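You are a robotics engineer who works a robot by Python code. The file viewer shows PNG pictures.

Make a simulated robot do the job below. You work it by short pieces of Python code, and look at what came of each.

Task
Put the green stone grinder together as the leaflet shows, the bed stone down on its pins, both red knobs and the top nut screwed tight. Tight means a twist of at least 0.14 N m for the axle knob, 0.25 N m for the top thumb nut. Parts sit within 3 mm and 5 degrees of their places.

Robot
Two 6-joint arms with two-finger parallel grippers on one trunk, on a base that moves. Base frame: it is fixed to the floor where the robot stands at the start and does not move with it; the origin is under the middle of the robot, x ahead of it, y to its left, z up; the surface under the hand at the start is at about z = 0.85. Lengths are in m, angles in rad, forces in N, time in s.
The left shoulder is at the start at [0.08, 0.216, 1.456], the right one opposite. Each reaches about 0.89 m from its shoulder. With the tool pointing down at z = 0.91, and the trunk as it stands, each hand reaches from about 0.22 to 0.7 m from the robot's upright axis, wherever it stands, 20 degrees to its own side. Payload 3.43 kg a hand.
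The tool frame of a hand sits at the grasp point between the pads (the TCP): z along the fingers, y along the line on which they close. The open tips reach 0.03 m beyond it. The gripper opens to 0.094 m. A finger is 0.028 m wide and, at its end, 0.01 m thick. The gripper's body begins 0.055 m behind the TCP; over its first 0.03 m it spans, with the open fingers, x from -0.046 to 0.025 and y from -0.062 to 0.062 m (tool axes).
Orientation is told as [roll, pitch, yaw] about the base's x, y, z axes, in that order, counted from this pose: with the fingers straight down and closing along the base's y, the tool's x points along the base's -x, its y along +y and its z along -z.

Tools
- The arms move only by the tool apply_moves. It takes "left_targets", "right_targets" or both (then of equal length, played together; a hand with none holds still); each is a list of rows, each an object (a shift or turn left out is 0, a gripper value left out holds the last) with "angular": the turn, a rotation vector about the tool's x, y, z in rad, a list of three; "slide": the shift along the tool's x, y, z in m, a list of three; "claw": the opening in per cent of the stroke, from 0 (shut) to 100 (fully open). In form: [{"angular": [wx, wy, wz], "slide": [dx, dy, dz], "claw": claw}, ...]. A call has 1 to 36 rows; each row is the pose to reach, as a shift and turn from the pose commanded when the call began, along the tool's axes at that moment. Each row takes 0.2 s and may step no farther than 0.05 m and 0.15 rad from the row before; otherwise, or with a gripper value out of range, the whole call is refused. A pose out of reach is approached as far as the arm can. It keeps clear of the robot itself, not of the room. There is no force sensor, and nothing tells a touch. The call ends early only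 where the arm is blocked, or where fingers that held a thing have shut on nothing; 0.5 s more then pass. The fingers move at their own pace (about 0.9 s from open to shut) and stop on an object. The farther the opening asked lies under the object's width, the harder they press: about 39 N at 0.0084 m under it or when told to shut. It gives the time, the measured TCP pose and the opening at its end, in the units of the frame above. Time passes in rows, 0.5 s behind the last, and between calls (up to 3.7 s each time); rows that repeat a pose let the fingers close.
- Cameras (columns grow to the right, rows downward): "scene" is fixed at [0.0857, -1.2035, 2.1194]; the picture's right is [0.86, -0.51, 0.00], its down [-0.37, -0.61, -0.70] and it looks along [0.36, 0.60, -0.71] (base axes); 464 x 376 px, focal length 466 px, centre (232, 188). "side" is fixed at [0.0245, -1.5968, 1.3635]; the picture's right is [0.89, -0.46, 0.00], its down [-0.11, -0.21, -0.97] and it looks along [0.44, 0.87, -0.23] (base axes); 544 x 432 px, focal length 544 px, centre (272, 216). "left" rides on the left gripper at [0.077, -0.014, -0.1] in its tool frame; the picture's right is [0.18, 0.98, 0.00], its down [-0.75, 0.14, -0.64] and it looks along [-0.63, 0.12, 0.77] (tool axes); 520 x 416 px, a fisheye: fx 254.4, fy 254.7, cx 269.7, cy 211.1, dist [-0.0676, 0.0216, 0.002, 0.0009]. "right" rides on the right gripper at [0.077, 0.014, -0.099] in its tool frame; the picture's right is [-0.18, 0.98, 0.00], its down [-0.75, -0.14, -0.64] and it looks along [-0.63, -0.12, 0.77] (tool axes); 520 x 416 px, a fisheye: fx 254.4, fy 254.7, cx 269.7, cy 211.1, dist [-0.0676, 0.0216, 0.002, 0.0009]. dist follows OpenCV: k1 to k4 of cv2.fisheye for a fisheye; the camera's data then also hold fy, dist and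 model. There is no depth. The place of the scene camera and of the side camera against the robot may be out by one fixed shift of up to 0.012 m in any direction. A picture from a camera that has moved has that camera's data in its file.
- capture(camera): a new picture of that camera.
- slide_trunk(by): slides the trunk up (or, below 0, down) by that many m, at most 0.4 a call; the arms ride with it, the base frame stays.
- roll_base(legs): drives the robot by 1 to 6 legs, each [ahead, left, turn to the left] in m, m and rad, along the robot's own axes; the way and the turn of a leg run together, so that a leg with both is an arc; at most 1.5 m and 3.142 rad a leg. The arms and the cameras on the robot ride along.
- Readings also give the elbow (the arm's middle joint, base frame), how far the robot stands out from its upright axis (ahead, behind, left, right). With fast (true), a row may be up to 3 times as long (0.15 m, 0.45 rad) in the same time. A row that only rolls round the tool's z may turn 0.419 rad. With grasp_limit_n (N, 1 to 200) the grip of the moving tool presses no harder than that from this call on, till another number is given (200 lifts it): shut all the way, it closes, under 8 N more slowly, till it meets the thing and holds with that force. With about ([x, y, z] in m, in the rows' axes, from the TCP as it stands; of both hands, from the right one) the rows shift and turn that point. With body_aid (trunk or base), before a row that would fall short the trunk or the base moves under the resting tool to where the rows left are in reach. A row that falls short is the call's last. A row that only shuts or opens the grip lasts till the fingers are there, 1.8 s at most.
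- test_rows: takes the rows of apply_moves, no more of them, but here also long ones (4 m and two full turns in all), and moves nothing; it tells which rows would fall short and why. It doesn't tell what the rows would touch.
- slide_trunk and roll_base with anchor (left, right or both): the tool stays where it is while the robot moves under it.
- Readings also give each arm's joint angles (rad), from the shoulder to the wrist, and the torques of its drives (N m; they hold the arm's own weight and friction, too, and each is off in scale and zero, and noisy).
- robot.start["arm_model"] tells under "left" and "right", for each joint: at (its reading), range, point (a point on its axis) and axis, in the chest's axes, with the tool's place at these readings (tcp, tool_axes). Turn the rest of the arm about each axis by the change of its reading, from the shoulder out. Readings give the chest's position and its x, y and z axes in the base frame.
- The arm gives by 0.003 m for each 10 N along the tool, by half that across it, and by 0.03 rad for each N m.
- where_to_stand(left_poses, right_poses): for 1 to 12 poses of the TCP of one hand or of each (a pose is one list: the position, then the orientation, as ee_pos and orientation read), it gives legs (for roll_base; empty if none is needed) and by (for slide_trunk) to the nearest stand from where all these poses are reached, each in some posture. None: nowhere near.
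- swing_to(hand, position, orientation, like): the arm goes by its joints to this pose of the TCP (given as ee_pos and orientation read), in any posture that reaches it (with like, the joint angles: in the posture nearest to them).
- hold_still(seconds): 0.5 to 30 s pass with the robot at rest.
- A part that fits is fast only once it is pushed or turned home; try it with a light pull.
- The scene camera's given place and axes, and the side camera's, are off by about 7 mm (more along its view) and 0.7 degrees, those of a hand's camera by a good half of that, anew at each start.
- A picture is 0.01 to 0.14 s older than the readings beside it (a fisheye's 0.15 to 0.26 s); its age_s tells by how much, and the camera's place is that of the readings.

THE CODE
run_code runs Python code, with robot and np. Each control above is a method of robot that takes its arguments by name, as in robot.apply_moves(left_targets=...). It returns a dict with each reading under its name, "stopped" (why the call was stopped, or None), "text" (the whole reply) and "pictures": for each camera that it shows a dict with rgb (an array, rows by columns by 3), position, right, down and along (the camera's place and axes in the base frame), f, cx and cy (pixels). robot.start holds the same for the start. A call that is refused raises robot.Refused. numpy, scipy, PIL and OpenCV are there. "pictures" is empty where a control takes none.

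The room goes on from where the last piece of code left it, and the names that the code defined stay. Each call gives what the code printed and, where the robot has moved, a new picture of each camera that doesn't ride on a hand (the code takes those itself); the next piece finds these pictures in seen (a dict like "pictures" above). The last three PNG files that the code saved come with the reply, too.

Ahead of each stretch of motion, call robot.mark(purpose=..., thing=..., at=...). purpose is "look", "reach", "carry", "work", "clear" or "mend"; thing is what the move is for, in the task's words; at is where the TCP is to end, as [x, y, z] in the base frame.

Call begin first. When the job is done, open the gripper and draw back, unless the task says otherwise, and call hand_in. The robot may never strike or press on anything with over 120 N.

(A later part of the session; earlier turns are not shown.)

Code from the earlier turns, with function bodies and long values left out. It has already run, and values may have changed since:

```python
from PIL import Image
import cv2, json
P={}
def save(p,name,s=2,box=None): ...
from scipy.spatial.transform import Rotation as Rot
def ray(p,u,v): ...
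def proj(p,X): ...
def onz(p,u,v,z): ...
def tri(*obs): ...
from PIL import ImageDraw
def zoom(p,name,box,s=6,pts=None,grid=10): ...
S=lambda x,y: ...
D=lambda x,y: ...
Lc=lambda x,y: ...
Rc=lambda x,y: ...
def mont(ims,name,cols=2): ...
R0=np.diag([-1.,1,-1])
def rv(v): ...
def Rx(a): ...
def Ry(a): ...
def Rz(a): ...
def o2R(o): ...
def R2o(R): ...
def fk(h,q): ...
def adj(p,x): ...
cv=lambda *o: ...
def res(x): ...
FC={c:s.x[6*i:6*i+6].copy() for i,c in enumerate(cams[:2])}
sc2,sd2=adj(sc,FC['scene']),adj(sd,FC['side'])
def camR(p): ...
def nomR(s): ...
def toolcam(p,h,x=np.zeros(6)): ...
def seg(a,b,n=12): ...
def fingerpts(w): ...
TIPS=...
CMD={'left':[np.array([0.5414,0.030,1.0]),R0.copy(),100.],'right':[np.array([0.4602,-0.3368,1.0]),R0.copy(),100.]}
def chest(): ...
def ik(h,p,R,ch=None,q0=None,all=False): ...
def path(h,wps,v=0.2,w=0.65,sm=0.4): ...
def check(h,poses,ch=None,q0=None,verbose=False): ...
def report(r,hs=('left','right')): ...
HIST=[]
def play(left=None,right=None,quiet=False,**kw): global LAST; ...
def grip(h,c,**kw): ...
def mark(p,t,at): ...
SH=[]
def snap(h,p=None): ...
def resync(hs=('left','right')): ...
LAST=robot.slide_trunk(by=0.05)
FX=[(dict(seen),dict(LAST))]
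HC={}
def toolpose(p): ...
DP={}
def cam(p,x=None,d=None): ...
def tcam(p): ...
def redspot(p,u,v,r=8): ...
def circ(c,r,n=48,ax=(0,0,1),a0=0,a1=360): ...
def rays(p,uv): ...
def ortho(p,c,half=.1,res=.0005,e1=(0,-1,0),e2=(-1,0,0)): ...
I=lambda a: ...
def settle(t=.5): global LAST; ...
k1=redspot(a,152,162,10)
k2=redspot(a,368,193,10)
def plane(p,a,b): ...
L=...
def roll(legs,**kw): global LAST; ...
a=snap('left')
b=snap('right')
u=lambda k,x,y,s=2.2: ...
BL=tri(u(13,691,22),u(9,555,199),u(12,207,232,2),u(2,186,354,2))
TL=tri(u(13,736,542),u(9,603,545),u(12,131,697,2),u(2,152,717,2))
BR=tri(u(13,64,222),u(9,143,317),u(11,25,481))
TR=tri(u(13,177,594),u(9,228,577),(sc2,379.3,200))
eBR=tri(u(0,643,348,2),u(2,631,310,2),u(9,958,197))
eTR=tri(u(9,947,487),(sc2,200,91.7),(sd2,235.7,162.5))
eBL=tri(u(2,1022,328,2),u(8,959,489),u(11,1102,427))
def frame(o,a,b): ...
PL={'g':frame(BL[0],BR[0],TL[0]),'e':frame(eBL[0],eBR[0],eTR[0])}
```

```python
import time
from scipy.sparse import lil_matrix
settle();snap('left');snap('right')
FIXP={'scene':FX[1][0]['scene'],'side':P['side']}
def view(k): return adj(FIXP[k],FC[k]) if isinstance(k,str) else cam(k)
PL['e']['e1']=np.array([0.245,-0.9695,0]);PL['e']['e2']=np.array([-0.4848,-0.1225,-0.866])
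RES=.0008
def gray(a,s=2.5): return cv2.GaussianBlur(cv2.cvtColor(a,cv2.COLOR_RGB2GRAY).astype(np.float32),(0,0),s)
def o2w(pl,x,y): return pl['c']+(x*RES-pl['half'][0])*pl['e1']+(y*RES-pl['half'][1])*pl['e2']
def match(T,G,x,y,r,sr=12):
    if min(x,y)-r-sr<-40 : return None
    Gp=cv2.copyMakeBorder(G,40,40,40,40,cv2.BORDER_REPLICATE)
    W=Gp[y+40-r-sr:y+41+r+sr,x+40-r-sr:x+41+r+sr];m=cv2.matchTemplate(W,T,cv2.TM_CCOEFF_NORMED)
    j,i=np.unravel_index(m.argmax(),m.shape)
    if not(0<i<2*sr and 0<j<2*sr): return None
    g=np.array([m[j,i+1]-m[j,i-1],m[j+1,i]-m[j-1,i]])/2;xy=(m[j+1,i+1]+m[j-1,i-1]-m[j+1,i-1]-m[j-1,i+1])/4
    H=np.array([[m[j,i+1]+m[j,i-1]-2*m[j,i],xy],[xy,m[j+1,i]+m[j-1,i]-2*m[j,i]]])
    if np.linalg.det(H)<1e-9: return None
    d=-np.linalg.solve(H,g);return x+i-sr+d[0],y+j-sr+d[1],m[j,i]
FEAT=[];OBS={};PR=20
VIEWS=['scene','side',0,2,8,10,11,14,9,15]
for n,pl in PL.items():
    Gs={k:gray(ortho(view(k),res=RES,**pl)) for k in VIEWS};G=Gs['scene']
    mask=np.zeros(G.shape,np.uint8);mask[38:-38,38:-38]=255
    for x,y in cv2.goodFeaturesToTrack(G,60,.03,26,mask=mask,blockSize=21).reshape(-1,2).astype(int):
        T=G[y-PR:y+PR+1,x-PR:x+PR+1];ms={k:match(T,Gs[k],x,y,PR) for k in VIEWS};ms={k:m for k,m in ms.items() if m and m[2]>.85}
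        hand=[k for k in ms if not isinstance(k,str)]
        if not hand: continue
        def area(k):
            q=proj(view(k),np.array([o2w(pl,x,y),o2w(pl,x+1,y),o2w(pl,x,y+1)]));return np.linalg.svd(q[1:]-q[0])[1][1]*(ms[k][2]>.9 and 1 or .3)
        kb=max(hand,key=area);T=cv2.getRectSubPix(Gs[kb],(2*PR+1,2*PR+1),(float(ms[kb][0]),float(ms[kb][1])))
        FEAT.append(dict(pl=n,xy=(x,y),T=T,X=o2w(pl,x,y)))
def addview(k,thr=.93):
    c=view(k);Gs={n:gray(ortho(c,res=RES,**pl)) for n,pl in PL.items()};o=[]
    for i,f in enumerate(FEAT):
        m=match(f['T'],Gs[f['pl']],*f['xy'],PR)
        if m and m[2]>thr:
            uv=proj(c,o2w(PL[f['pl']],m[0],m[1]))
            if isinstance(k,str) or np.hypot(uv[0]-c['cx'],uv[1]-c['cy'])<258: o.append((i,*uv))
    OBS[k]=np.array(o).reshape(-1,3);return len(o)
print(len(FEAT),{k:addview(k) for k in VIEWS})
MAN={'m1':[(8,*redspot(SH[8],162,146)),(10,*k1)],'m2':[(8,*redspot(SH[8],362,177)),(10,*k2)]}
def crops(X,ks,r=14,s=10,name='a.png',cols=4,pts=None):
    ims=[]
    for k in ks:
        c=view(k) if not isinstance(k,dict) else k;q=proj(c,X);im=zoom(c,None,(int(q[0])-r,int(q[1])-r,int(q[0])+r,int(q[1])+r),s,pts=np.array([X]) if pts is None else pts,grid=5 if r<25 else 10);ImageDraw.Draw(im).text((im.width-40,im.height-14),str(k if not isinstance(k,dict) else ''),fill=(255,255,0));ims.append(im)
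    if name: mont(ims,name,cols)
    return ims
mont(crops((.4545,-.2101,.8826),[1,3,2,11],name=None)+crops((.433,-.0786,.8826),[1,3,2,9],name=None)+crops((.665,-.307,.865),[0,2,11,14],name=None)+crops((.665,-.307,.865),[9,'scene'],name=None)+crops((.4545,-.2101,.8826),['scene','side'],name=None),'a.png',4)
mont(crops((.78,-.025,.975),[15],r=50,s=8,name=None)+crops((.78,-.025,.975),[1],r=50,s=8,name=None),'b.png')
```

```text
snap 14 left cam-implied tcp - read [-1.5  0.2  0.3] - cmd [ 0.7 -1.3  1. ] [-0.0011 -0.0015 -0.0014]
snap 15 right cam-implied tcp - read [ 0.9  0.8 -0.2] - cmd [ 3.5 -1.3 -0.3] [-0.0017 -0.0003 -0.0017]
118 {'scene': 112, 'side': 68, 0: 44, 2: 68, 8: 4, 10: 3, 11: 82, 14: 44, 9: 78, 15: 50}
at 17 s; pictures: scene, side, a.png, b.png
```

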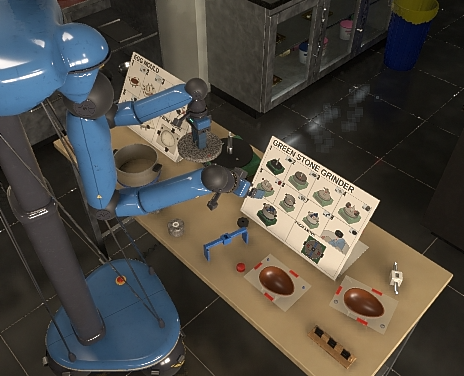

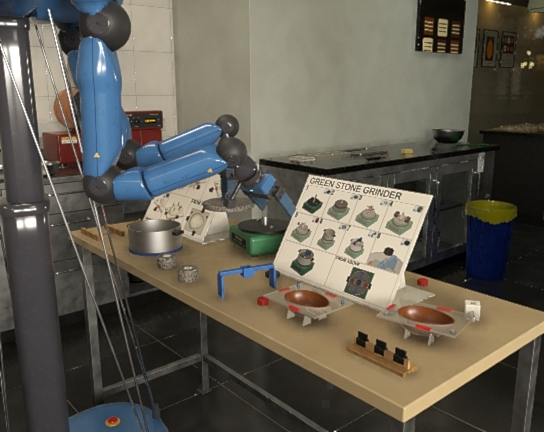

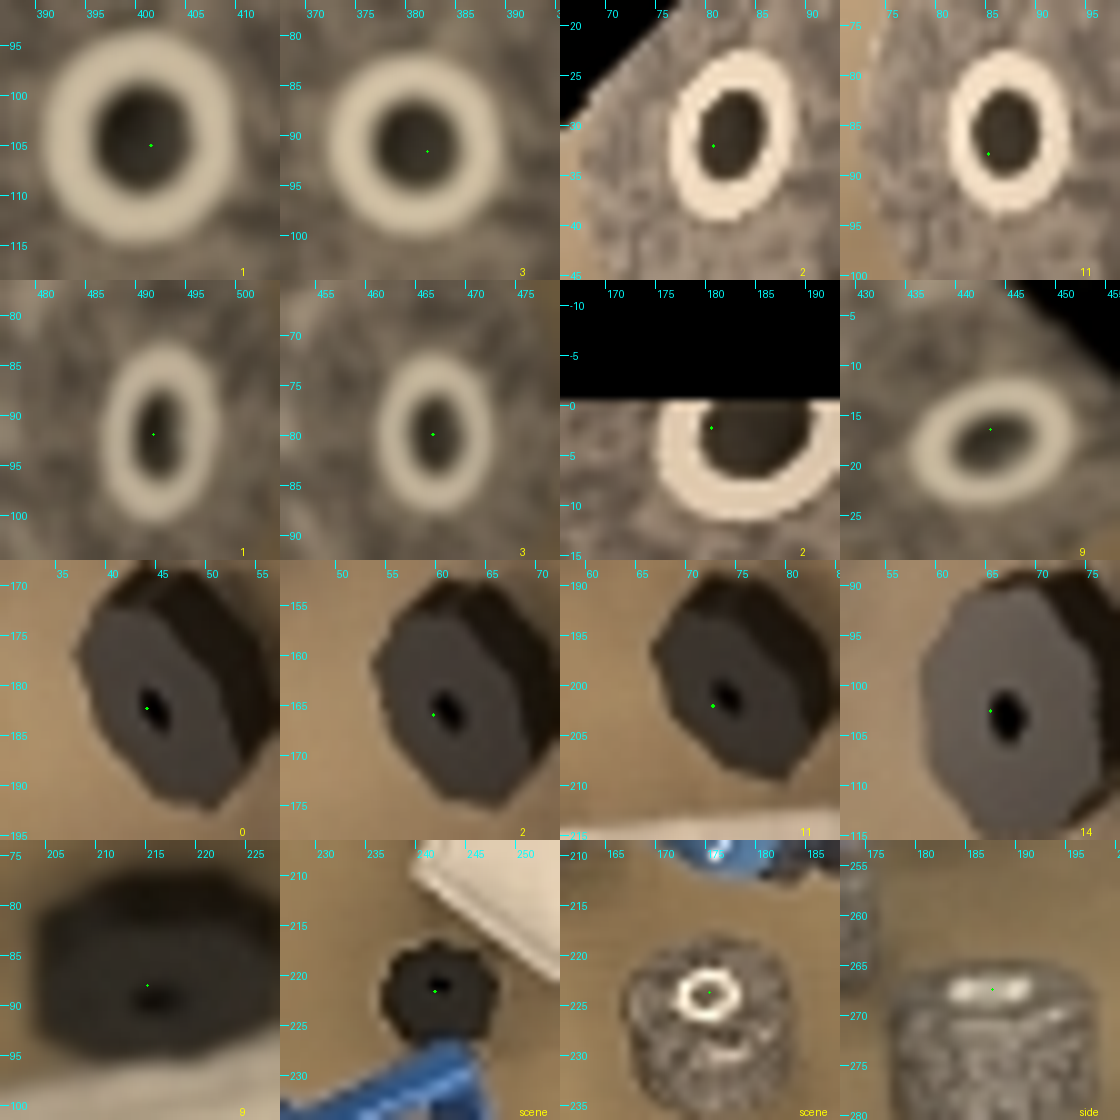

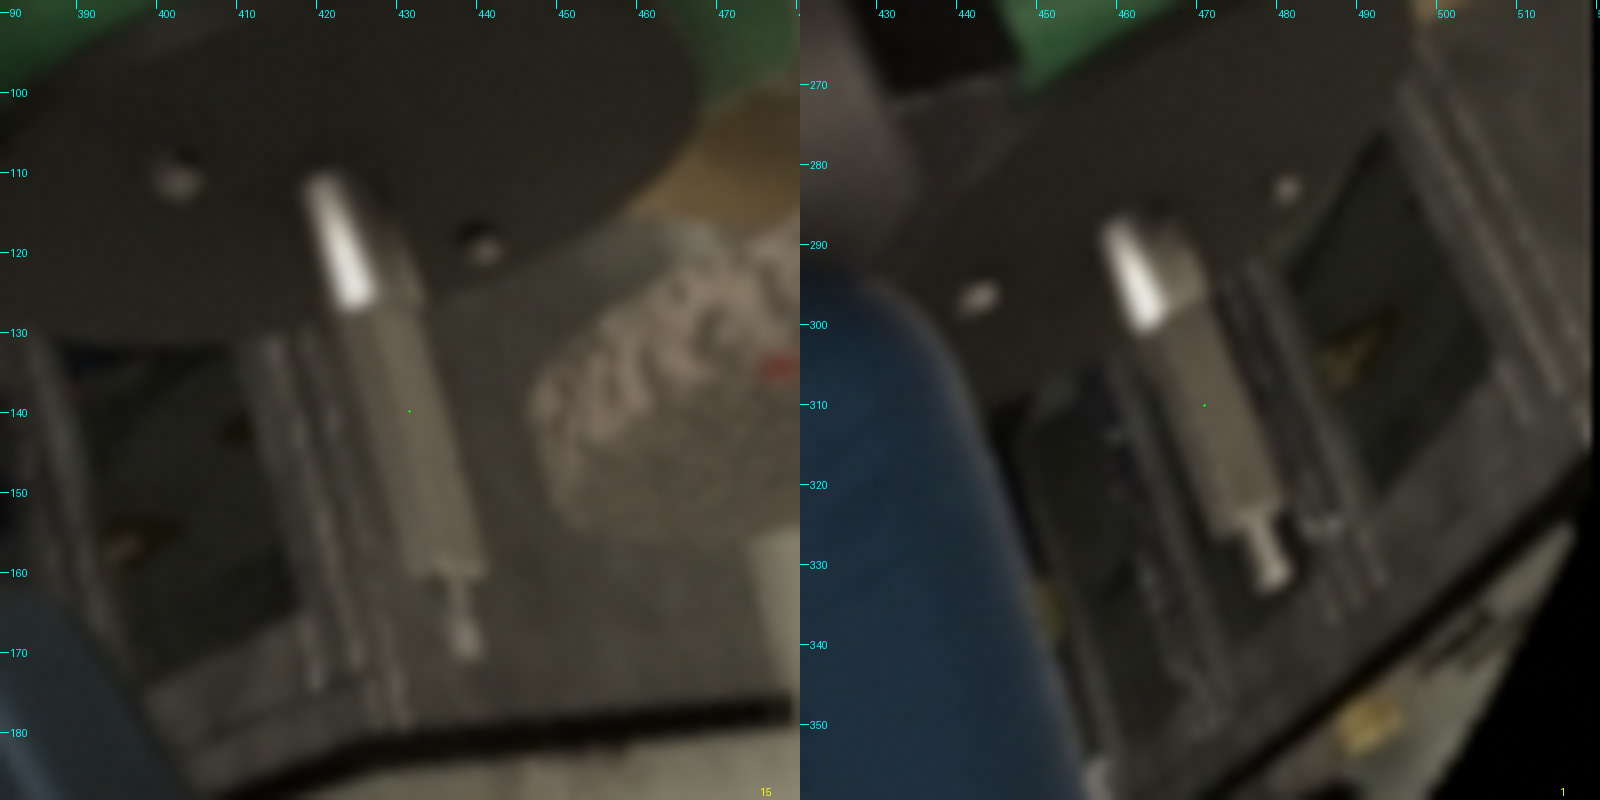

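```python
MAN.update({'roller1':[(1,400.7,104.2),(3,380.9,90.9),(2,82.7,30.9),(11,87.2,85.7),('scene',175.3,223.8),('side',187.5,267.5)],
'roller2':[(1,492.4,91.8),(3,466.9,79.8),(9,443.6,17.7),('side',166.5,255.3)],
'nut':[(0,44.9,182.4),(2,61.2,165.7),(11,74.1,201.3),(14,66.7,103.1),(9,215.8,89.3),('scene',242.6,222.9)],
'shafttop':[(15,438.8,170.2),(1,479.8,332.0),('scene',229.4,131.9),('side',264,194.7)],
'pin1':[(15,402.8,111.5),(1,442.9,296.6),('scene',236.6,158.3),('side',271,226)],
'pin2':[(15,440.9,119.7),(1,481.4,283),('scene',222.5,143.1),('side',257.3,218.9)],
'eggBR':[(0,321.3,173.8),(2,315.3,154.8),(9,435.2,89.3)]})
MX={n:tri(*[(view(k),a,b) for k,a,b in o])[0] for n,o in MAN.items()}
FG=np.array([.0145,0,.03])
def ba(useT=True,verbose=True):
    global FG
    vs=sorted({k for k in OBS if not isinstance(k,str)}|{k for o in MAN.values() for k,_,_ in o if not isinstance(k,str)})
    mn=list(MAN)
    for n in mn:
        if n not in MX: MX[n]=tri(*[(view(k),a,b) for k,a,b in MAN[n]])[0]
    nf=len(FEAT);o0=27;o1=o0+6*len(vs)
    x0=np.r_[FC['scene'],FC['side'],HC['left'],HC['right'],FG,np.ravel([DP.get(k,np.zeros(6)) for k in vs]),np.ravel([f['X'] for f in FEAT]),np.ravel([MX[n] for n in mn]),np.zeros(6)]
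    ob={k:[tuple(r)+(.35,) for r in OBS.get(k,[])] for k in ['scene','side']+vs}
    for j,n in enumerate(mn):
        for k,a,b in MAN[n]: ob[k].append((nf+j,a,b,.35))
    ob={k:np.array(v) for k,v in ob.items() if len(v)}
    isg=np.array([f['pl']=='g' for f in FEAT]);X00=np.array([o2w(PL[f['pl']],*f['xy']) for f in FEAT])
    def f(x,det=False):
        X=x[o1:-6].reshape(-1,3);fc={'scene':x[:6],'side':x[6:12]};hc={'left':x[12:18],'right':x[18:24]};g=x[24:27];r=[];D={}
        for k,o in ob.items():
            if isinstance(k,str): c=adj(FIXP[k],fc[k])
            else:
                d=x[o0+6*vs.index(k):][:6];c=cam(k,hc[SH[k]['h']],d);r+=[d[:3]/.0005,d[3:]/.001]
            e=(proj(c,X[o[:,0].astype(int)])-o[:,1:3]);D[k]=e;e=e/o[:,3:4];e=e/(1+(e**2).sum(1,keepdims=True)/4)**.25;r.append(e.ravel())
        for k in fc: r+=[fc[k][:3]/.008,fc[k][3:]/.01]
        for h in hc:
            r+=[hc[h][:3]/.0025,hc[h][3:]/.0045]
            if useT: r.append(np.ravel([(proj(toolcam(P[h],h,hc[h]),(np.sign(T[0])*g[0],T[1]+np.sign(T[1])*g[1],g[2]))-uv)/.4 for T,uv in TIPS[h]]))
        r.append((g-[.014,0,.03])/[.001,.0005,.0004])
        for m,n,pp in((isg,'g',x[-6:-3]),(~isg,'e',x[-3:])):
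            pl=PL[n];Y=X[:nf][m]-pl['c'];r.append((Y@np.cross(pl['e1'],pl['e2'])-pp[0]-pp[1]*(Y@pl['e1'])-pp[2]*(Y@pl['e2']))/.0002)
        r.append(((X[:nf]-X00)/.1).ravel())
        return D if det else np.concatenate(r)
    x=x0.copy()
    for it in range(6):
        r0=f(x)
        if it in(0,2,4): J=np.array([(f(x+1e-6*e)-r0)/1e-6 for e in np.eye(len(x))]).T;Hi=np.linalg.inv(J.T@J)
        x=x-Hi@(J.T@r0)*(.7)
    sg=np.sqrt(np.diag(Hi))
    FC['scene'],FC['side'],HC['left'],HC['right']=x[:24].reshape(4,6).copy();FG=x[24:27].copy()
    for i,k in enumerate(vs): DP[k]=x[o0+6*i:o0+6*i+6].copy()
    X=x[o1:-6].reshape(-1,3)
    for i,ft in enumerate(FEAT): ft['X']=X[i].copy()
    for j,n in enumerate(mn): MX[n]=X[nf+j].copy()
    if verbose:
        print(x[:24].reshape(4,6),'\nsig',sg[12:24].reshape(2,6),FG);print({k:round(float(np.sqrt(np.median((e**2).sum(1)))),2) for k,e in f(x,True).items()})
        for k in vs: print(k,np.round(DP[k]*1e3,1))
        for j,n in enumerate(mn): print(n,MX[n],sg[o1+3*(nf+j):][:3])
t0=time.time();ba();print(time.time()-t0)
```

```text
[[ 0.0044  0.0078 -0.0071 -0.0047 -0.0006  0.0028]
 [ 0.0002  0.0031  0.0017  0.0059  0.0001  0.0099]
 [-0.001   0.0016 -0.0005 -0.0017 -0.008   0.0005]
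 [ 0.0021 -0.0014 -0.0034  0.0027 -0.0048 -0.0046]] 
sig [[0.0005 0.0003 0.0006 0.0014 0.002  0.0012]
 [0.0005 0.0003 0.0006 0.0014 0.0021 0.0011]] [0.0137 0.0007 0.0297]
{'scene': 0.07, 'side': 0.09, 0: 0.05, 1: 0.07, 2: 0.05, 3: 0.1, 8: 0.16, 9: 0.08, 10: 0.18, 11: 0.04, 14: 0.06, 15: 0.05}
0 [ 0.5  0.7 -0.5  0.7  0.3  0.4]
1 [ 0.2 -0.2 -0.2 -0.3  0.1 -0.3]
2 [-0.3  0.3  1.   0.2 -0.3  0.4]
3 [ 0.1  0.2  0.1  0.2 -0.  -0. ]
8 [ 0.3 -0.5 -0.2  0.1  0.2 -0.9]
9 [-0.2  0.2  0.5  0.5 -0.6  0.3]
10 [-0.4  0.3 -0.2 -0.3  0.2  0.7]
11 [ 0.5 -0.1  0.4 -0.9 -0.7  0.6]
14 [-0.1 -0.3 -0.4 -0.1  0.1 -0.3]
15 [-0.6 -0.5 -0.6  0.3  0.6 -0.2]
m1 [0.2782 0.3346 0.8887] [0.0013 0.006  0.0087]
m2 [0.3746 0.4412 0.8836] [0.0047 0.0007 0.0058]
roller1 [ 0.4539 -0.2097  0.8826] [0.0006 0.0004 0.0007]
roller2 [ 0.4329 -0.075   0.8832] [0.0007 0.0019 0.0016]
nut [ 0.6673 -0.3058  0.8662] [0.0008 0.0006 0.0008]
shafttop [ 0.7775 -0.0264  1.0269] [0.0014 0.0015 0.0009]
pin1 [ 0.7797 -0.0757  0.932 ] [0.0016 0.0016 0.0012]
pin2 [0.7784 0.0275 0.9329] [0.0016 0.002  0.0013]
eggBR [0.6039 0.104  0.8554] [0.0009 0.0007 0.0012]
1.2554271221160889
at 17 s; pictures: none, as the robot has not moved
```

```python
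def stone_in_tool(k):
    c=tcam(k);a=redspot(c,153,156,10);b=redspot(c,373,189,10)
    z=.03
    for i in range(5):
        A=onz(c,*a,z);B=onz(c,*b,z);z=c['position'][2]+(z-c['position'][2])*.142/np.linalg.norm(A-B)
    return (A+B)/2,np.degrees(np.arctan2((B-A)[0],(B-A)[1]))
print(stone_in_tool(14))
so=stone_in_tool(14)[0]
Rs=Rz(.6)@R0
tg=np.array([.7782,-.0257,0])-Rs@so;print(tg)
L=path('left',[((.675,-.02,1.088),None,0),((tg[0],tg[1],1.088),Rs,0),((tg[0],tg[1],1.061),Rs,0,.025)],v=.12,sm=.6)
print(check('left',L),len(L))
```

```text
(array([0.0002, 0.0002, 0.0286]), np.float64(0.3574635148105723))
[ 0.7784 -0.0259  0.0286]
(np.float64(-0.022), np.float64(0.1), array([-0.3767,  0.5993,  0.    ,  1.2106, -0.0003, -1.8089,  0.3848])) 15
at 17 s; pictures: none, as the robot has not moved
```

```python
Rs=Rz(.3)@R0
L=path('left',[((.664,-.019,1.074),None,0,.08),((.69,-.021,1.085),None,0,.08),((tg[0],tg[1],1.085),Rs,0),((tg[0],tg[1],1.076),Rs,0,.03)],v=.12,sm=.6)
print(check('left',L),[np.round(p[0][[0,2]],3).tolist() for p in L])
play(left=L);settle()
a=snap('left');b=snap('right');print(addview(a['id']),addview(b['id']));ba(verbose=False)
t,R=cam(a)['T'];print(t,t+R@so,MX['shafttop'],R2o(R))
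save(a,'a.png',2);C=t+R@so
crops(C,[b['id']],r=70,s=8,name='b.png',cols=1,pts=np.vstack([circ(C,.08),circ(C-[0,0,.016],.08),[C,MX['shafttop']],t+fingerpts(.0306)@R.T]))
```

```text
(np.float64(-0.018), np.float64(0.1), array([-0.3767,  0.6062,  0.    ,  1.2459, -0.0003, -1.8512,  0.3795])) [[0.654, 1.048], [0.657, 1.055], [0.663, 1.065], [0.674, 1.076], [0.689, 1.082], [0.709, 1.084], [0.731, 1.085], [0.754, 1.085], [0.769, 1.083], [0.777, 1.08], [0.778, 1.077], [0.778, 1.076]]
left pos [ 0.6711 -0.0211  1.0702] err mm [-107.3    4.8   -5.8] rot err [-0.003 -0.003 -0.004] open 0.0306 
   q [-0.457, 0.314, 0.0, 1.702, 0.0, -2.009, 0.454] tau [0.78, 19.69, -0.78, 11.37, -0.28, -0.06, -0.21]
t 17.9 chest [0.1856, -0.0397, 1.5055] base [0.1829, -0.0403, 0.003]
snap 16 left cam-implied tcp - read [-1.9 -1.3 -1. ] - cmd [-109.2    3.5   -6.8] [ 0.0008 -0.0027 -0.002 ]
snap 17 right cam-implied tcp - read [ 0.9  0.8 -0.2] - cmd [ 3.6 -1.3 -0.4] [-0.0016 -0.0002 -0.0017]
50 51
[ 0.6701 -0.0214  1.0697] [ 0.6701 -0.0214  1.0412] [ 0.7776 -0.0265  1.0271] [-0.0029 -0.0047  0.0003]
at 18 s; pictures: scene, side, a.png, b.png
```

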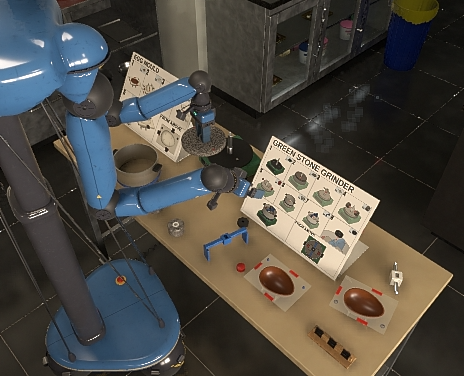

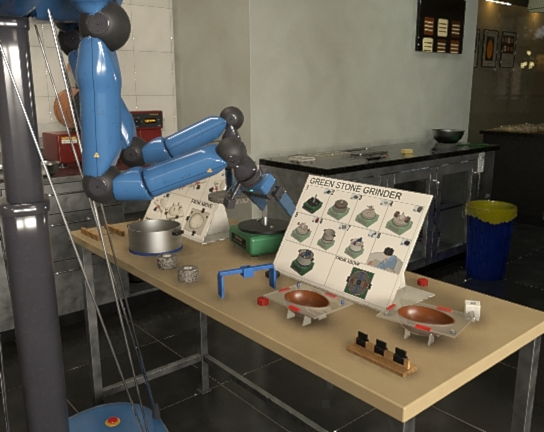

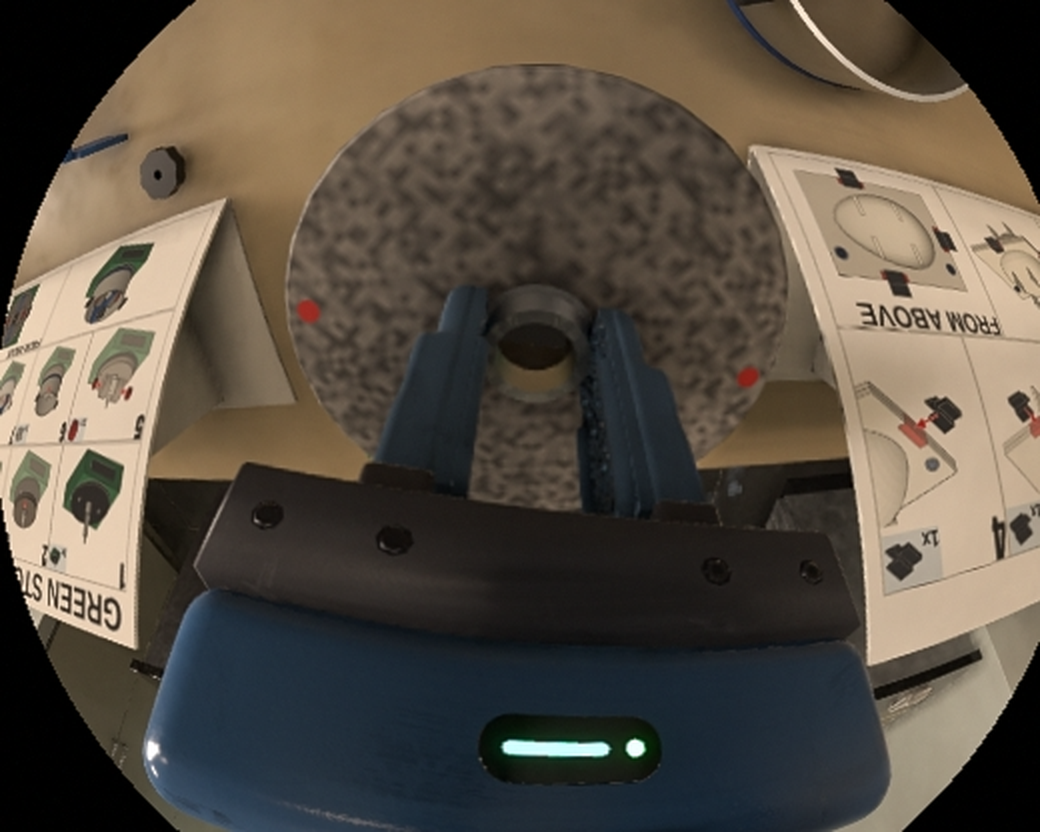

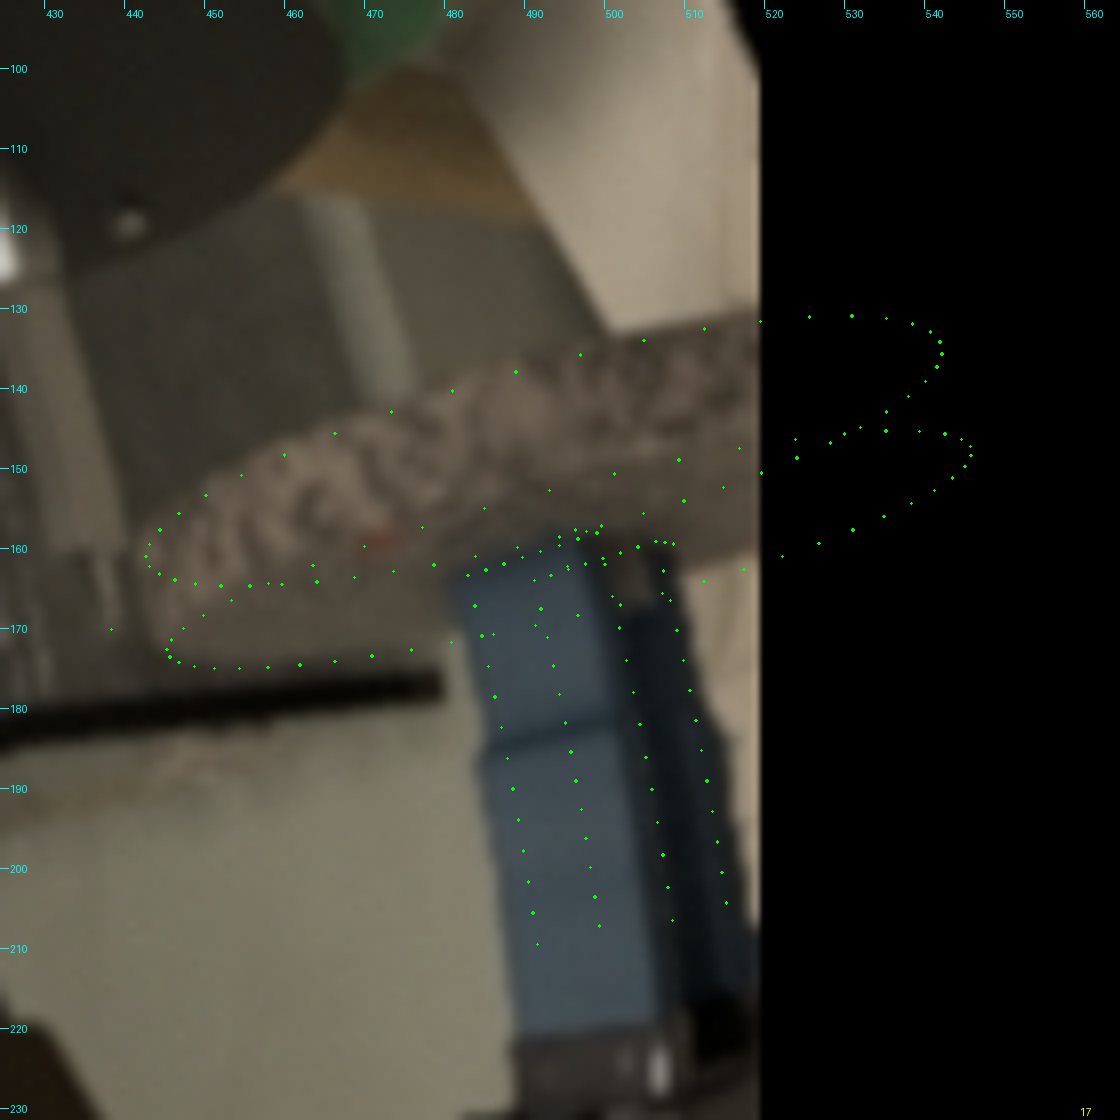

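```python
print(HIST[-1][0]['text']);print(HIST[-2][0]['text'][:300])
print(robot.test_rows(left_targets=[dict(slide=[-.02,0,-.01]),dict(slide=[-.107,0,-.014])])['text'])
print(robot.test_rows(left_targets=[dict(slide=[-.4,0,-.014])])['text'])
```

```text
clock: 17.9
left_ee_pos: [0.6711, -0.0211, 1.0702]
left_orientation: [-0.003, -0.003, 0.001]
left_opening: 0.0306
left_joint angles: [-0.457, 0.314, 0.0, 1.702, 0.0, -2.009, 0.454]
left_joint torques: [0.78, 19.69, -0.78, 11.37, -0.28, -0.06, -0.21]
left_elbow: [0.3961, 0.1133, 1.1722]
left hand out of reach, approached as far as the arm can: row 4 (row 4: joint 5 at its end (1 is at the shoulder); short by 0.009 m and 0.0 rad)
right_ee_pos: [0.6564, -0.3288, 1.0698]
right_orientation: [0.002, -0.784, 0.346]
right_opening: 0.094
right_joint angles: [0.454, -0.183, 0.0, 2.101, 0.545, -1.346, -0.761]
right_joint torques: [1.07, 6.45, -0.77, 5.45, 0.63, 0.39, 0.15]
right_elbow: [0.2386, -0.2428, 1.1444]
left joints allow a turn about the tool's z of: [3.316, -2.443]
trunk travel left (down, up): [-0.837, 0.003]
robot x, y, heading: [0.1829, -0.0403, 0.003]
stands out: [0.537, 0.365, 0.345, 0.398]
chest position: [0.1856, -0.0397, 1.5055]
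chest axes: [[1.0, 0.0023, -0.0012], [-0.0023, 1.0, 0.0001], [0.0012, -0.0001, 1.0]]
clock: 13.2
left_ee_pos: [0.469, 0.02, 1.0461]
left_orientation: [0.002, 0.003, -0.004]
left_opening: 0.0306
left_joint angles: [-0.466, 0.255, 0.0, 1.709, -0.002, -1.965, 0.464]
left_joint torques: [-0.12, 18.13, -0.75, 11.86, -0.35, -0.12, -0.15]
left_elbow: [0.1917, 0.16, 1.164]
right_ee_pos: [0.
every row is in reach
left hand would fall short: row 1 (row 1: the arm is stretched; short by 0.186 m and 0.0 rad; no clear posture reaches the last pose from here; it does with the base 0.3 m ahead and 0.0 to the left; with body_aid the robot looks for a place from which the rows are in reach)
at 18 s; pictures: scene, side
```

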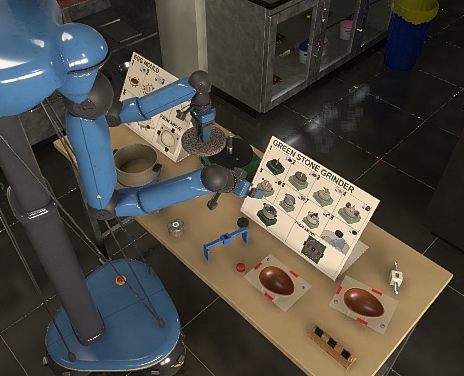

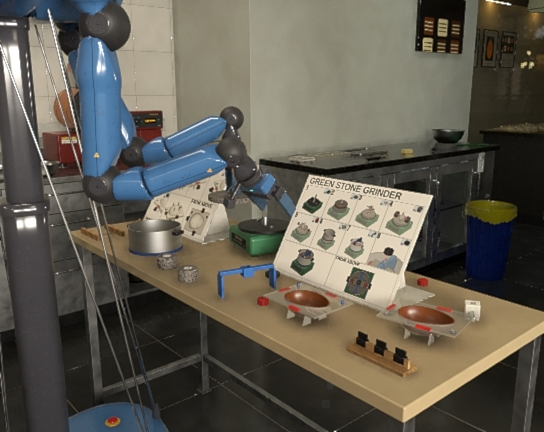

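```python
def rows(h,poses):
    p0,Rr,_=CMD[h]
    return [dict(slide=[float(x) for x in Rr.T@(p-p0)],angular=[float(x) for x in Rot.from_matrix(Rr.T@R).as_rotvec()],claw=float(np.clip(c,0,100))) for p,R,c in poses]
class Halt(Exception): pass
def play(left=None,right=None,quiet=False,**kw):
    global LAST
    Q={h:list(x) for h,x in(('left',left),('right',right)) if x is not None}
    n=max(len(x) for x in Q.values())
    for h in Q: Q[h]+=[Q[h][-1]]*(n-len(Q[h]))
    for i in range(0,n,36):
        args={h+'_targets':rows(h,Q[h][i:i+36]) for h in Q}
        t=robot.test_rows(**args)['text']
        if 'every row is in reach' not in t: raise Halt(t)
        r=robot.apply_moves(**args,**kw);LAST=r
        for h in Q: CMD[h]=list(Q[h][i:i+36][-1])
        HIST.append((r,{h:list(CMD[h]) for h in CMD}))
        odd=[l for l in r['text'].split('\n') if not l.startswith(('clock','left_','right_','left joints allow','right joints allow','trunk travel','robot x','stands out','chest '))]
        if odd: print('NOTE',odd)
        if r.get('stopped') or 'out of reach' in r['text']:
            report(r,list(Q));raise Halt('call ended early')
    if not quiet: report(r,list(Q))
    return r
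def look(*hs,hold=True):
    if hold: settle()
    out=[]
    for h in hs:
        a=snap(h);n=addview(a['id']);out.append(a['id'])
        if n<3: del OBS[a['id']]
    ba(verbose=False)
    for k in out:
        t,R=cam(k)['T'];print(' view',k,'n',len(OBS.get(k,[])),'tcp',t,'-cmd mm',np.round((t-SH[k]['cmd'][0])*1e3,1),'rot',np.round(Rot.from_matrix(R@SH[k]['cmd'][1].T).as_rotvec(),4))
    return out if len(out)>1 else out[0]
CMD['left']=[np.array([.6703,-.0210,1.0697]),L[3][1],0.]
L=path('left',[((.692,-.022,1.082),None,0,.05),((tg[0],tg[1],1.083),Rs,0),((tg[0],tg[1],1.076),Rs,0,.03)],v=.1,sm=.4)
print(check('left',L),[np.round(p[0][[0,2]],3).tolist() for p in L])
play(left=L);ka,kb=look('left','right')
t,R=cam(ka)['T'];print(t+R@so,MX['shafttop'],R2o(R))
save(SH[ka],'a.png',2);C=t+R@so
crops(C,[kb],r=65,s=8,name='b.png',cols=1,pts=np.vstack([circ(C,.08),circ(C-[0,0,.016],.08),[C,MX['shafttop']],t+fingerpts(.0306)@R.T]))
```

```text
(np.float64(-0.009), np.float64(0.09), array([-0.3765,  0.606 ,  0.    ,  1.2467, -0.0004, -1.8515,  0.3794])) [[0.673, 1.071], [0.679, 1.075], [0.689, 1.079], [0.703, 1.082], [0.722, 1.082], [0.742, 1.083], [0.762, 1.083], [0.775, 1.081], [0.778, 1.078], [0.778, 1.076]]
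left pos [ 0.7772 -0.0258  1.0762] err mm [-1.2  0.1  0.2] rot err [-0.003 -0.003 -0.004] open 0.0306 
   q [-0.379, 0.597, 0.0, 1.265, 0.0, -1.855, 0.375] tau [0.77, 25.02, -0.75, 12.14, -0.26, -0.03, -0.26]
t 20.6 chest [0.1854, -0.0396, 1.5055] base [0.1829, -0.0403, 0.003]
snap 18 left cam-implied tcp - read [-0.6 -1.1  0.1] - cmd [-1.7 -0.9  0.1] [-0.0007 -0.0027 -0.0042]
snap 19 right cam-implied tcp - read [ 1.   0.8 -0.1] - cmd [ 3.7 -1.2 -0.3] [-0.0018 -0.0001 -0.0017]
 view 18 n 14 tcp [ 0.7771 -0.0259  1.076 ] -cmd mm [-1.3 -0.   0. ] rot [-0.0031 -0.0043 -0.0059]
 view 19 n 52 tcp [ 0.6565 -0.3285  1.0695] -cmd mm [ 2.7 -1.9 -0.5] rot [-0.      0.002  -0.0049]
[ 0.777  -0.0258  1.0475] [ 0.7775 -0.0265  1.0273] [-0.0031 -0.0043 -0.0007]
at 21 s; pictures: scene, side, a.png, b.png
```

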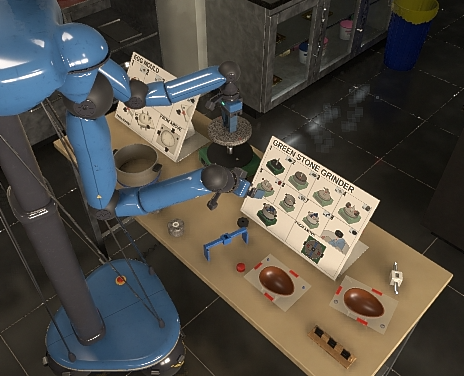

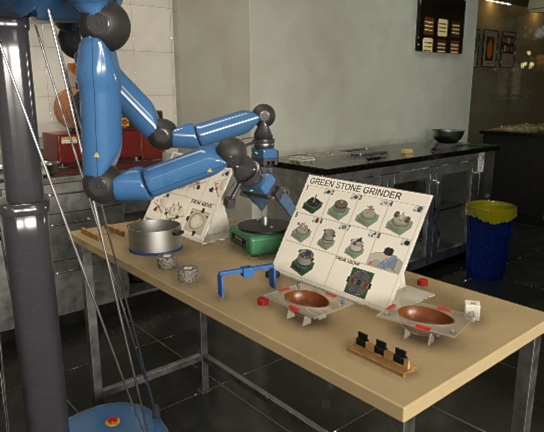

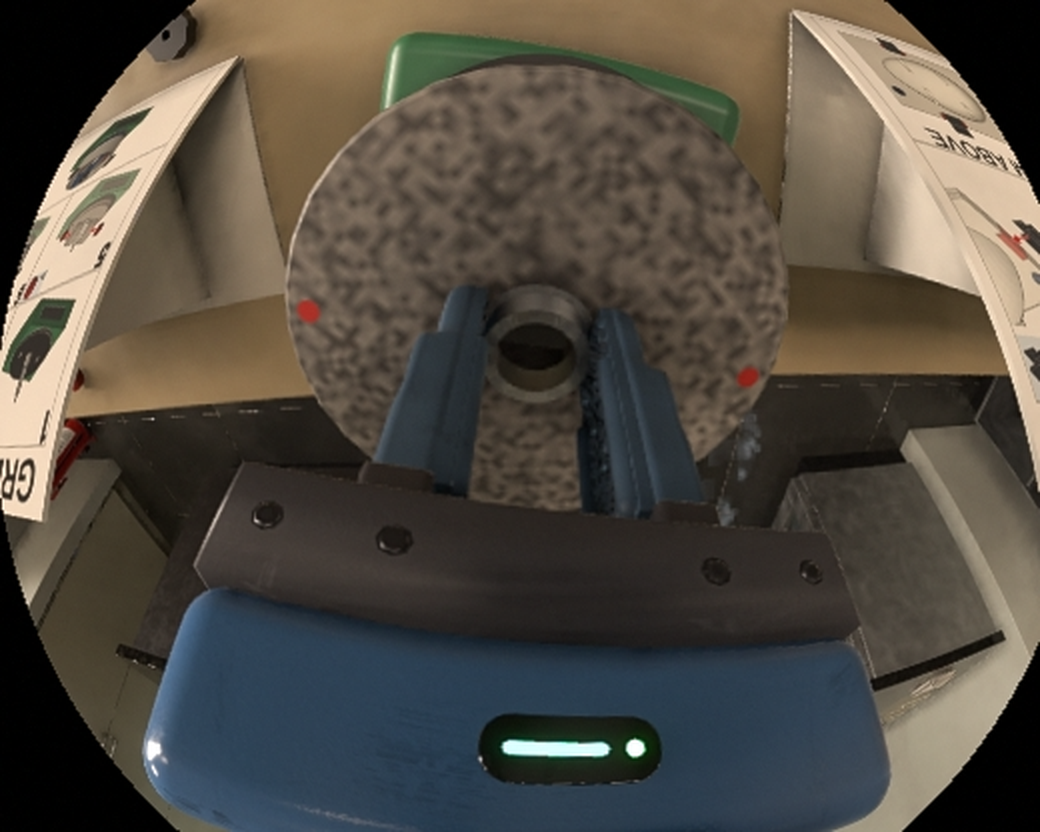

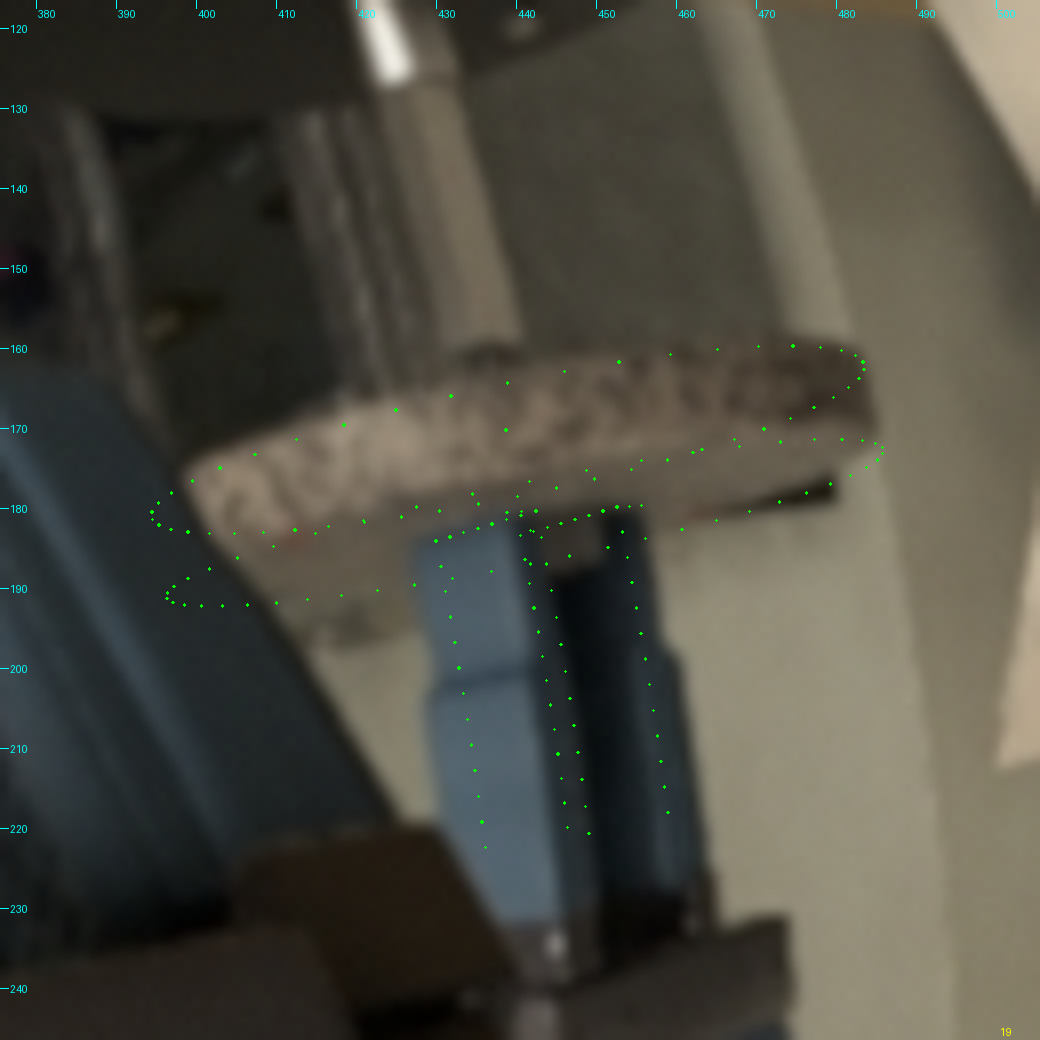

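```python
CMD['left'][1]=rv([-.003,-.003,-.003])@CMD['left'][1];CMD['left'][0]=CMD['left'][0]+[-.0008,0,0]
play(left=path('left',[((.7782,-.0260,1.060),Rs,0)],v=.025,sm=.4));ka=look('left')
t,R=cam(ka)['T'];C=t+R@so;print(C)
ST=MX['shafttop']
crops(C,[ka],r=35,s=14,name='a.png',cols=1,pts=np.vstack([circ(ST,.003,12),circ(C+[0,0,.009],.011),circ(C+[0,0,.009],.0163)]))
Image.fromarray(np.clip(np.asarray(Image.open('a.png'))*2.,0,255).astype(np.uint8)).save('a.png')
```

```text
left pos [ 0.7788 -0.0265  1.0603] err mm [ 0.6 -0.5  0.3] rot err [0.001 0.004 0.003] open 0.0306 
   q [-0.379, 0.599, 0.0, 1.211, 0.0, -1.813, 0.384] tau [0.3, 25.32, -0.97, 12.11, -0.27, -0.24, -0.23]
t 22.7 chest [0.1855, -0.0397, 1.5055] base [0.1829, -0.0403, 0.003]
snap 20 left cam-implied tcp - read [-1.5  0.8  0.5] - cmd [-0.9  0.5  0.7] [ 0.0008 -0.0036 -0.0008]
 view 20 n 8 tcp [ 0.7782 -0.0259  1.0605] -cmd mm [-0.   0.1  0.5] rot [0.0012 0.0042 0.0026]
[ 0.7779 -0.0257  1.032 ]
at 23 s; pictures: scene, side, a.png
```

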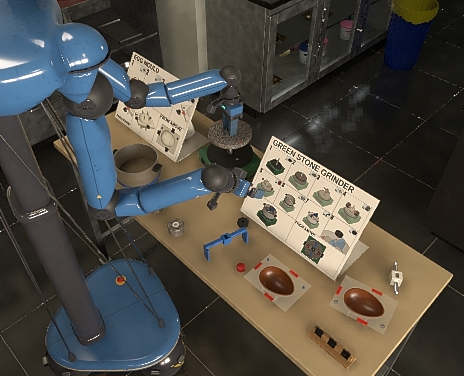

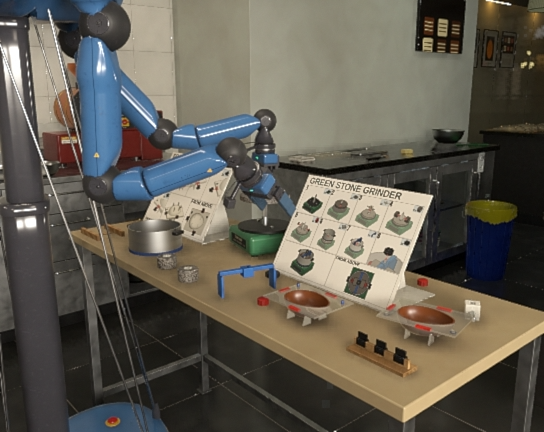

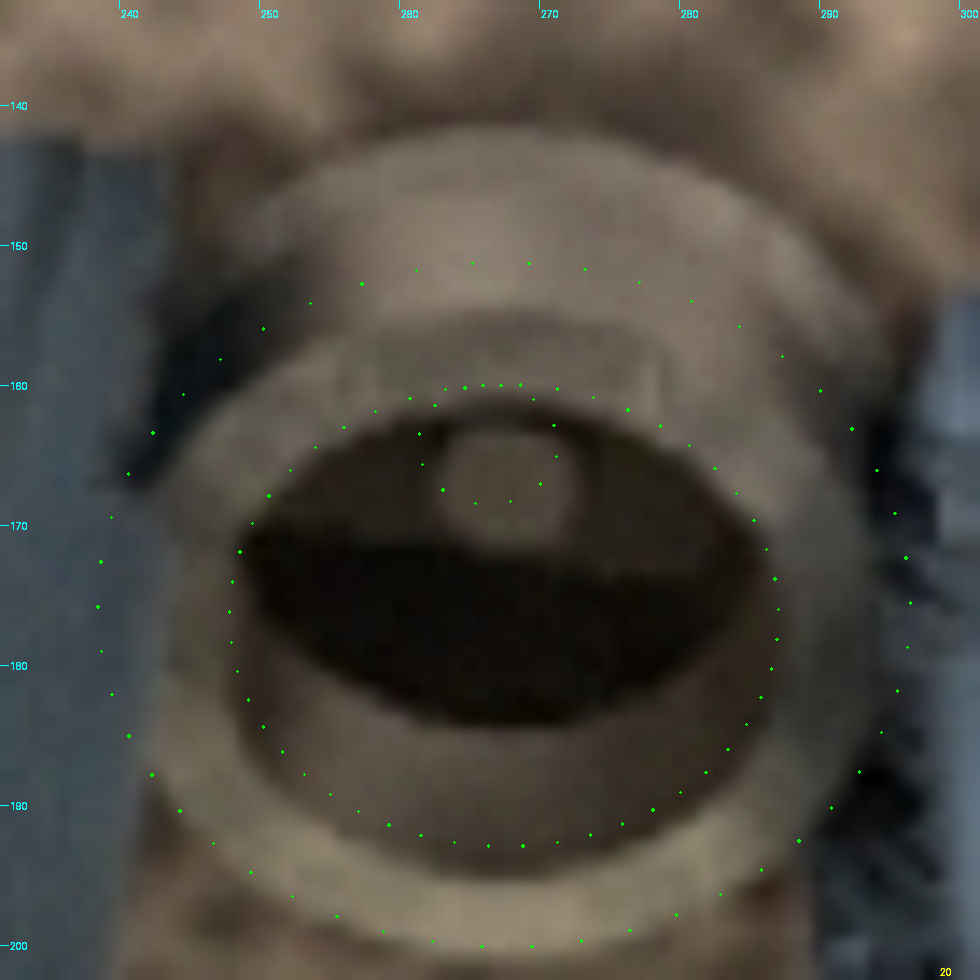

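```python
MAN['shafttop'].append((20,267.7,167.2));ba(verbose=False)
t,R=cam(20)['T'];C=t+R@so;ST=MX['shafttop'];print(C,ST,(MX['pin1']+MX['pin2'])/2,onz(cam(20),267.7,167.2,ST[2]))
e=onz(cam(20),267.7,167.2,ST[2])-C;p=CMD['left'][0]+[e[0],e[1],0]
Rs2=rv([0,-.003,0])@Rs
play(left=path('left',[((p[0],p[1],1.058),Rs2,0,.01),((p[0],p[1],1.03),Rs2,0,.03)],sm=.4));ka=look('left')
t,R=cam(ka)['T'];C=t+R@so;print(C,stone_in_tool(ka))
def bright(n,g=2.): Image.fromarray(np.clip(np.asarray(Image.open(n))*g,0,255).astype(np.uint8)).save(n)
crops(C+[0,0,.01],[ka],r=35,s=14,name='a.png',cols=1,pts=np.vstack([circ(ST,.003,12),circ(C+[0,0,.0105],.011),circ(C+[0,0,.0105],.015)]));bright('a.png')
```

```text
[ 0.7778 -0.0256  1.0319] [ 0.7792 -0.0252  1.0271] [ 0.779  -0.0243  0.9329] [ 0.7793 -0.0253  1.0271]
left pos [ 0.7791 -0.0247  1.0308] err mm [-0.6  0.9  0.8] rot err [ 0.006 -0.003  0.002] open 0.0306 
   q [-0.379, 0.586, 0.0, 1.14, -0.007, -1.721, 0.384] tau [0.61, 25.17, -1.03, 12.33, -0.33, -0.12, -0.19]
t 25.1 chest [0.1855, -0.0397, 1.5055] base [0.1829, -0.0403, 0.003]
snap 21 left cam-implied tcp - read [-0.4 -0.4  0.3] - cmd [-0.9  0.7  1.3] [ 0.0001 -0.0001 -0.0004]
 view 21 n 0 tcp [ 0.779  -0.0248  1.0311] -cmd mm [-0.7  0.8  1.1] rot [ 0.0061 -0.003   0.0016]
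[ 0.779  -0.0245  1.0026] (array([0.0004, 0.0002, 0.0282]), np.float64(0.35123941508711826))
at 26 s; pictures: scene, side, a.png
```

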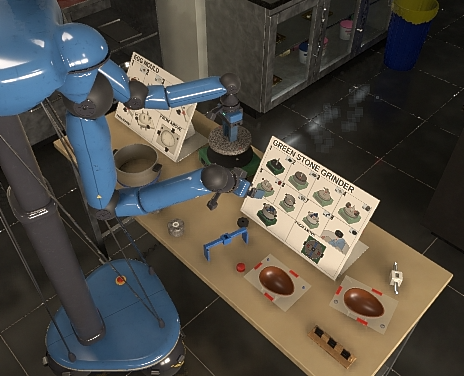

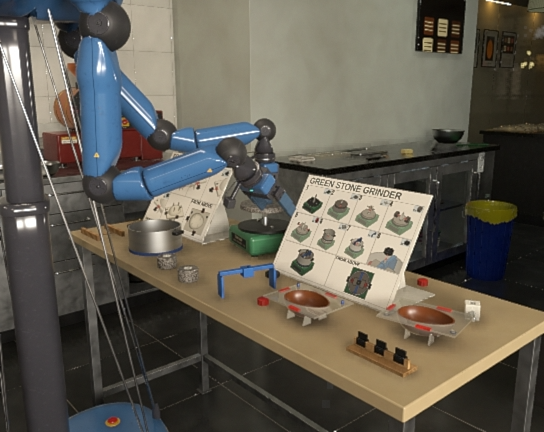

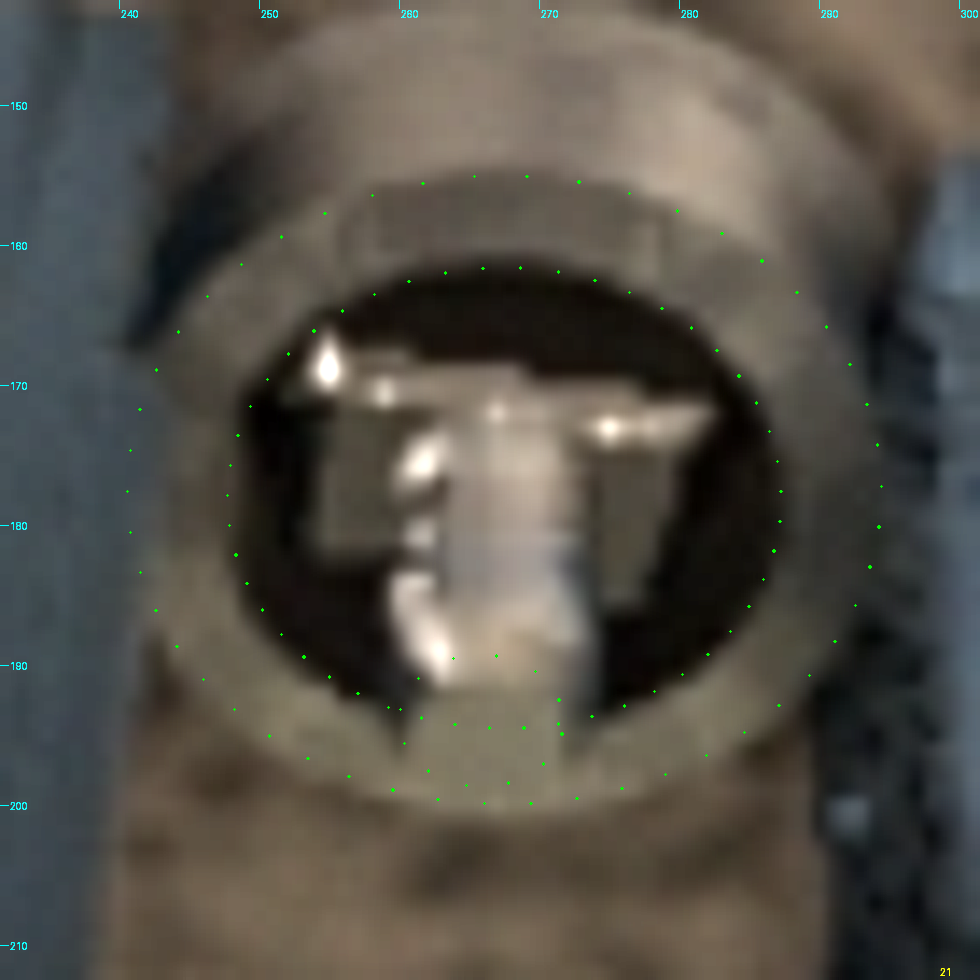

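```python
c=cam(21);print([onz(c,*q,1.011) for q in((252,166.5),(282.8,171.3),(254,182.3),(277.5,186.2))])
p=CMD['left'][0].copy()
play(left=path('left',[((p[0],p[1],.984),None,0,.04),((p[0],p[1],.976),None,0,.012)],sm=.4));ka,kb=look('left','right');report(LAST,['left'])
t,R=cam(ka)['T'];C=t+R@so;print(C,stone_in_tool(ka))
save(SH[ka],'a.png',2)
crops(C+[0,0,.03],[kb],r=65,s=8,name='b.png',cols=1,pts=np.vstack([circ(C,.08),circ(C-[0,0,.017],.08),[C,MX['shafttop']]]));bright('b.png',1.5)
crops(C,[19],r=60,s=8,name='c.png',cols=1,pts=np.vstack([circ((.7793,-.025,.928),.086)]));bright('c.png',2.5)
```

```text
[array([ 0.7739, -0.0341,  1.011 ]), array([ 0.7738, -0.0168,  1.011 ]), array([ 0.7841, -0.0313,  1.011 ]), array([ 0.7843, -0.0176,  1.011 ])]
left pos [ 0.7784 -0.0254  0.976 ] err mm [-1.3  0.2  0. ] rot err [ 0.002  0.004 -0.003] open 0.0308 
   q [-0.379, 0.6, 0.0, 0.944, -0.002, -1.546, 0.379] tau [0.72, 26.97, -0.83, 12.01, -0.45, 0.23, -0.04]
t 28.2 chest [0.1857, -0.0396, 1.5055] base [0.1829, -0.0403, 0.003]
snap 22 left cam-implied tcp - read [ 0.  -0.7  0.1] - cmd [-1.4 -0.5  0.3] [0.0014 0.0013 0.0002]
snap 23 right cam-implied tcp - read [ 0.9  0.9 -0.1] - cmd [ 3.4 -1.2 -0.2] [-0.0018 -0.0003 -0.0036]
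 view 22 n 0 tcp [ 0.7783 -0.0257  0.9763] -cmd mm [-1.4 -0.1  0.3] rot [ 0.0037  0.0027 -0.0031]
 view 23 n 52 tcp [ 0.6563 -0.3286  1.0697] -cmd mm [ 2.5 -1.9 -0.3] rot [ 0.0001  0.0019 -0.0042]
left pos [ 0.7783 -0.0254  0.9762] err mm [-1.4  0.2  0.2] rot err [ 0.003  0.002 -0.003] open 0.0308 
   q [-0.38, 0.6, 0.0, 0.944, -0.003, -1.546, 0.38] tau [0.64, 27.63, -0.76, 12.42, -0.39, 0.19, -0.09]
t 28.7 chest [0.1853, -0.0396, 1.5055] base [0.1829, -0.0403, 0.003]
[ 0.7781 -0.0255  0.9477] (array([0.0005, 0.0002, 0.0281]), np.float64(0.27442032762630053))
at 29 s; pictures: scene, side, a.png, b.png, c.png
```

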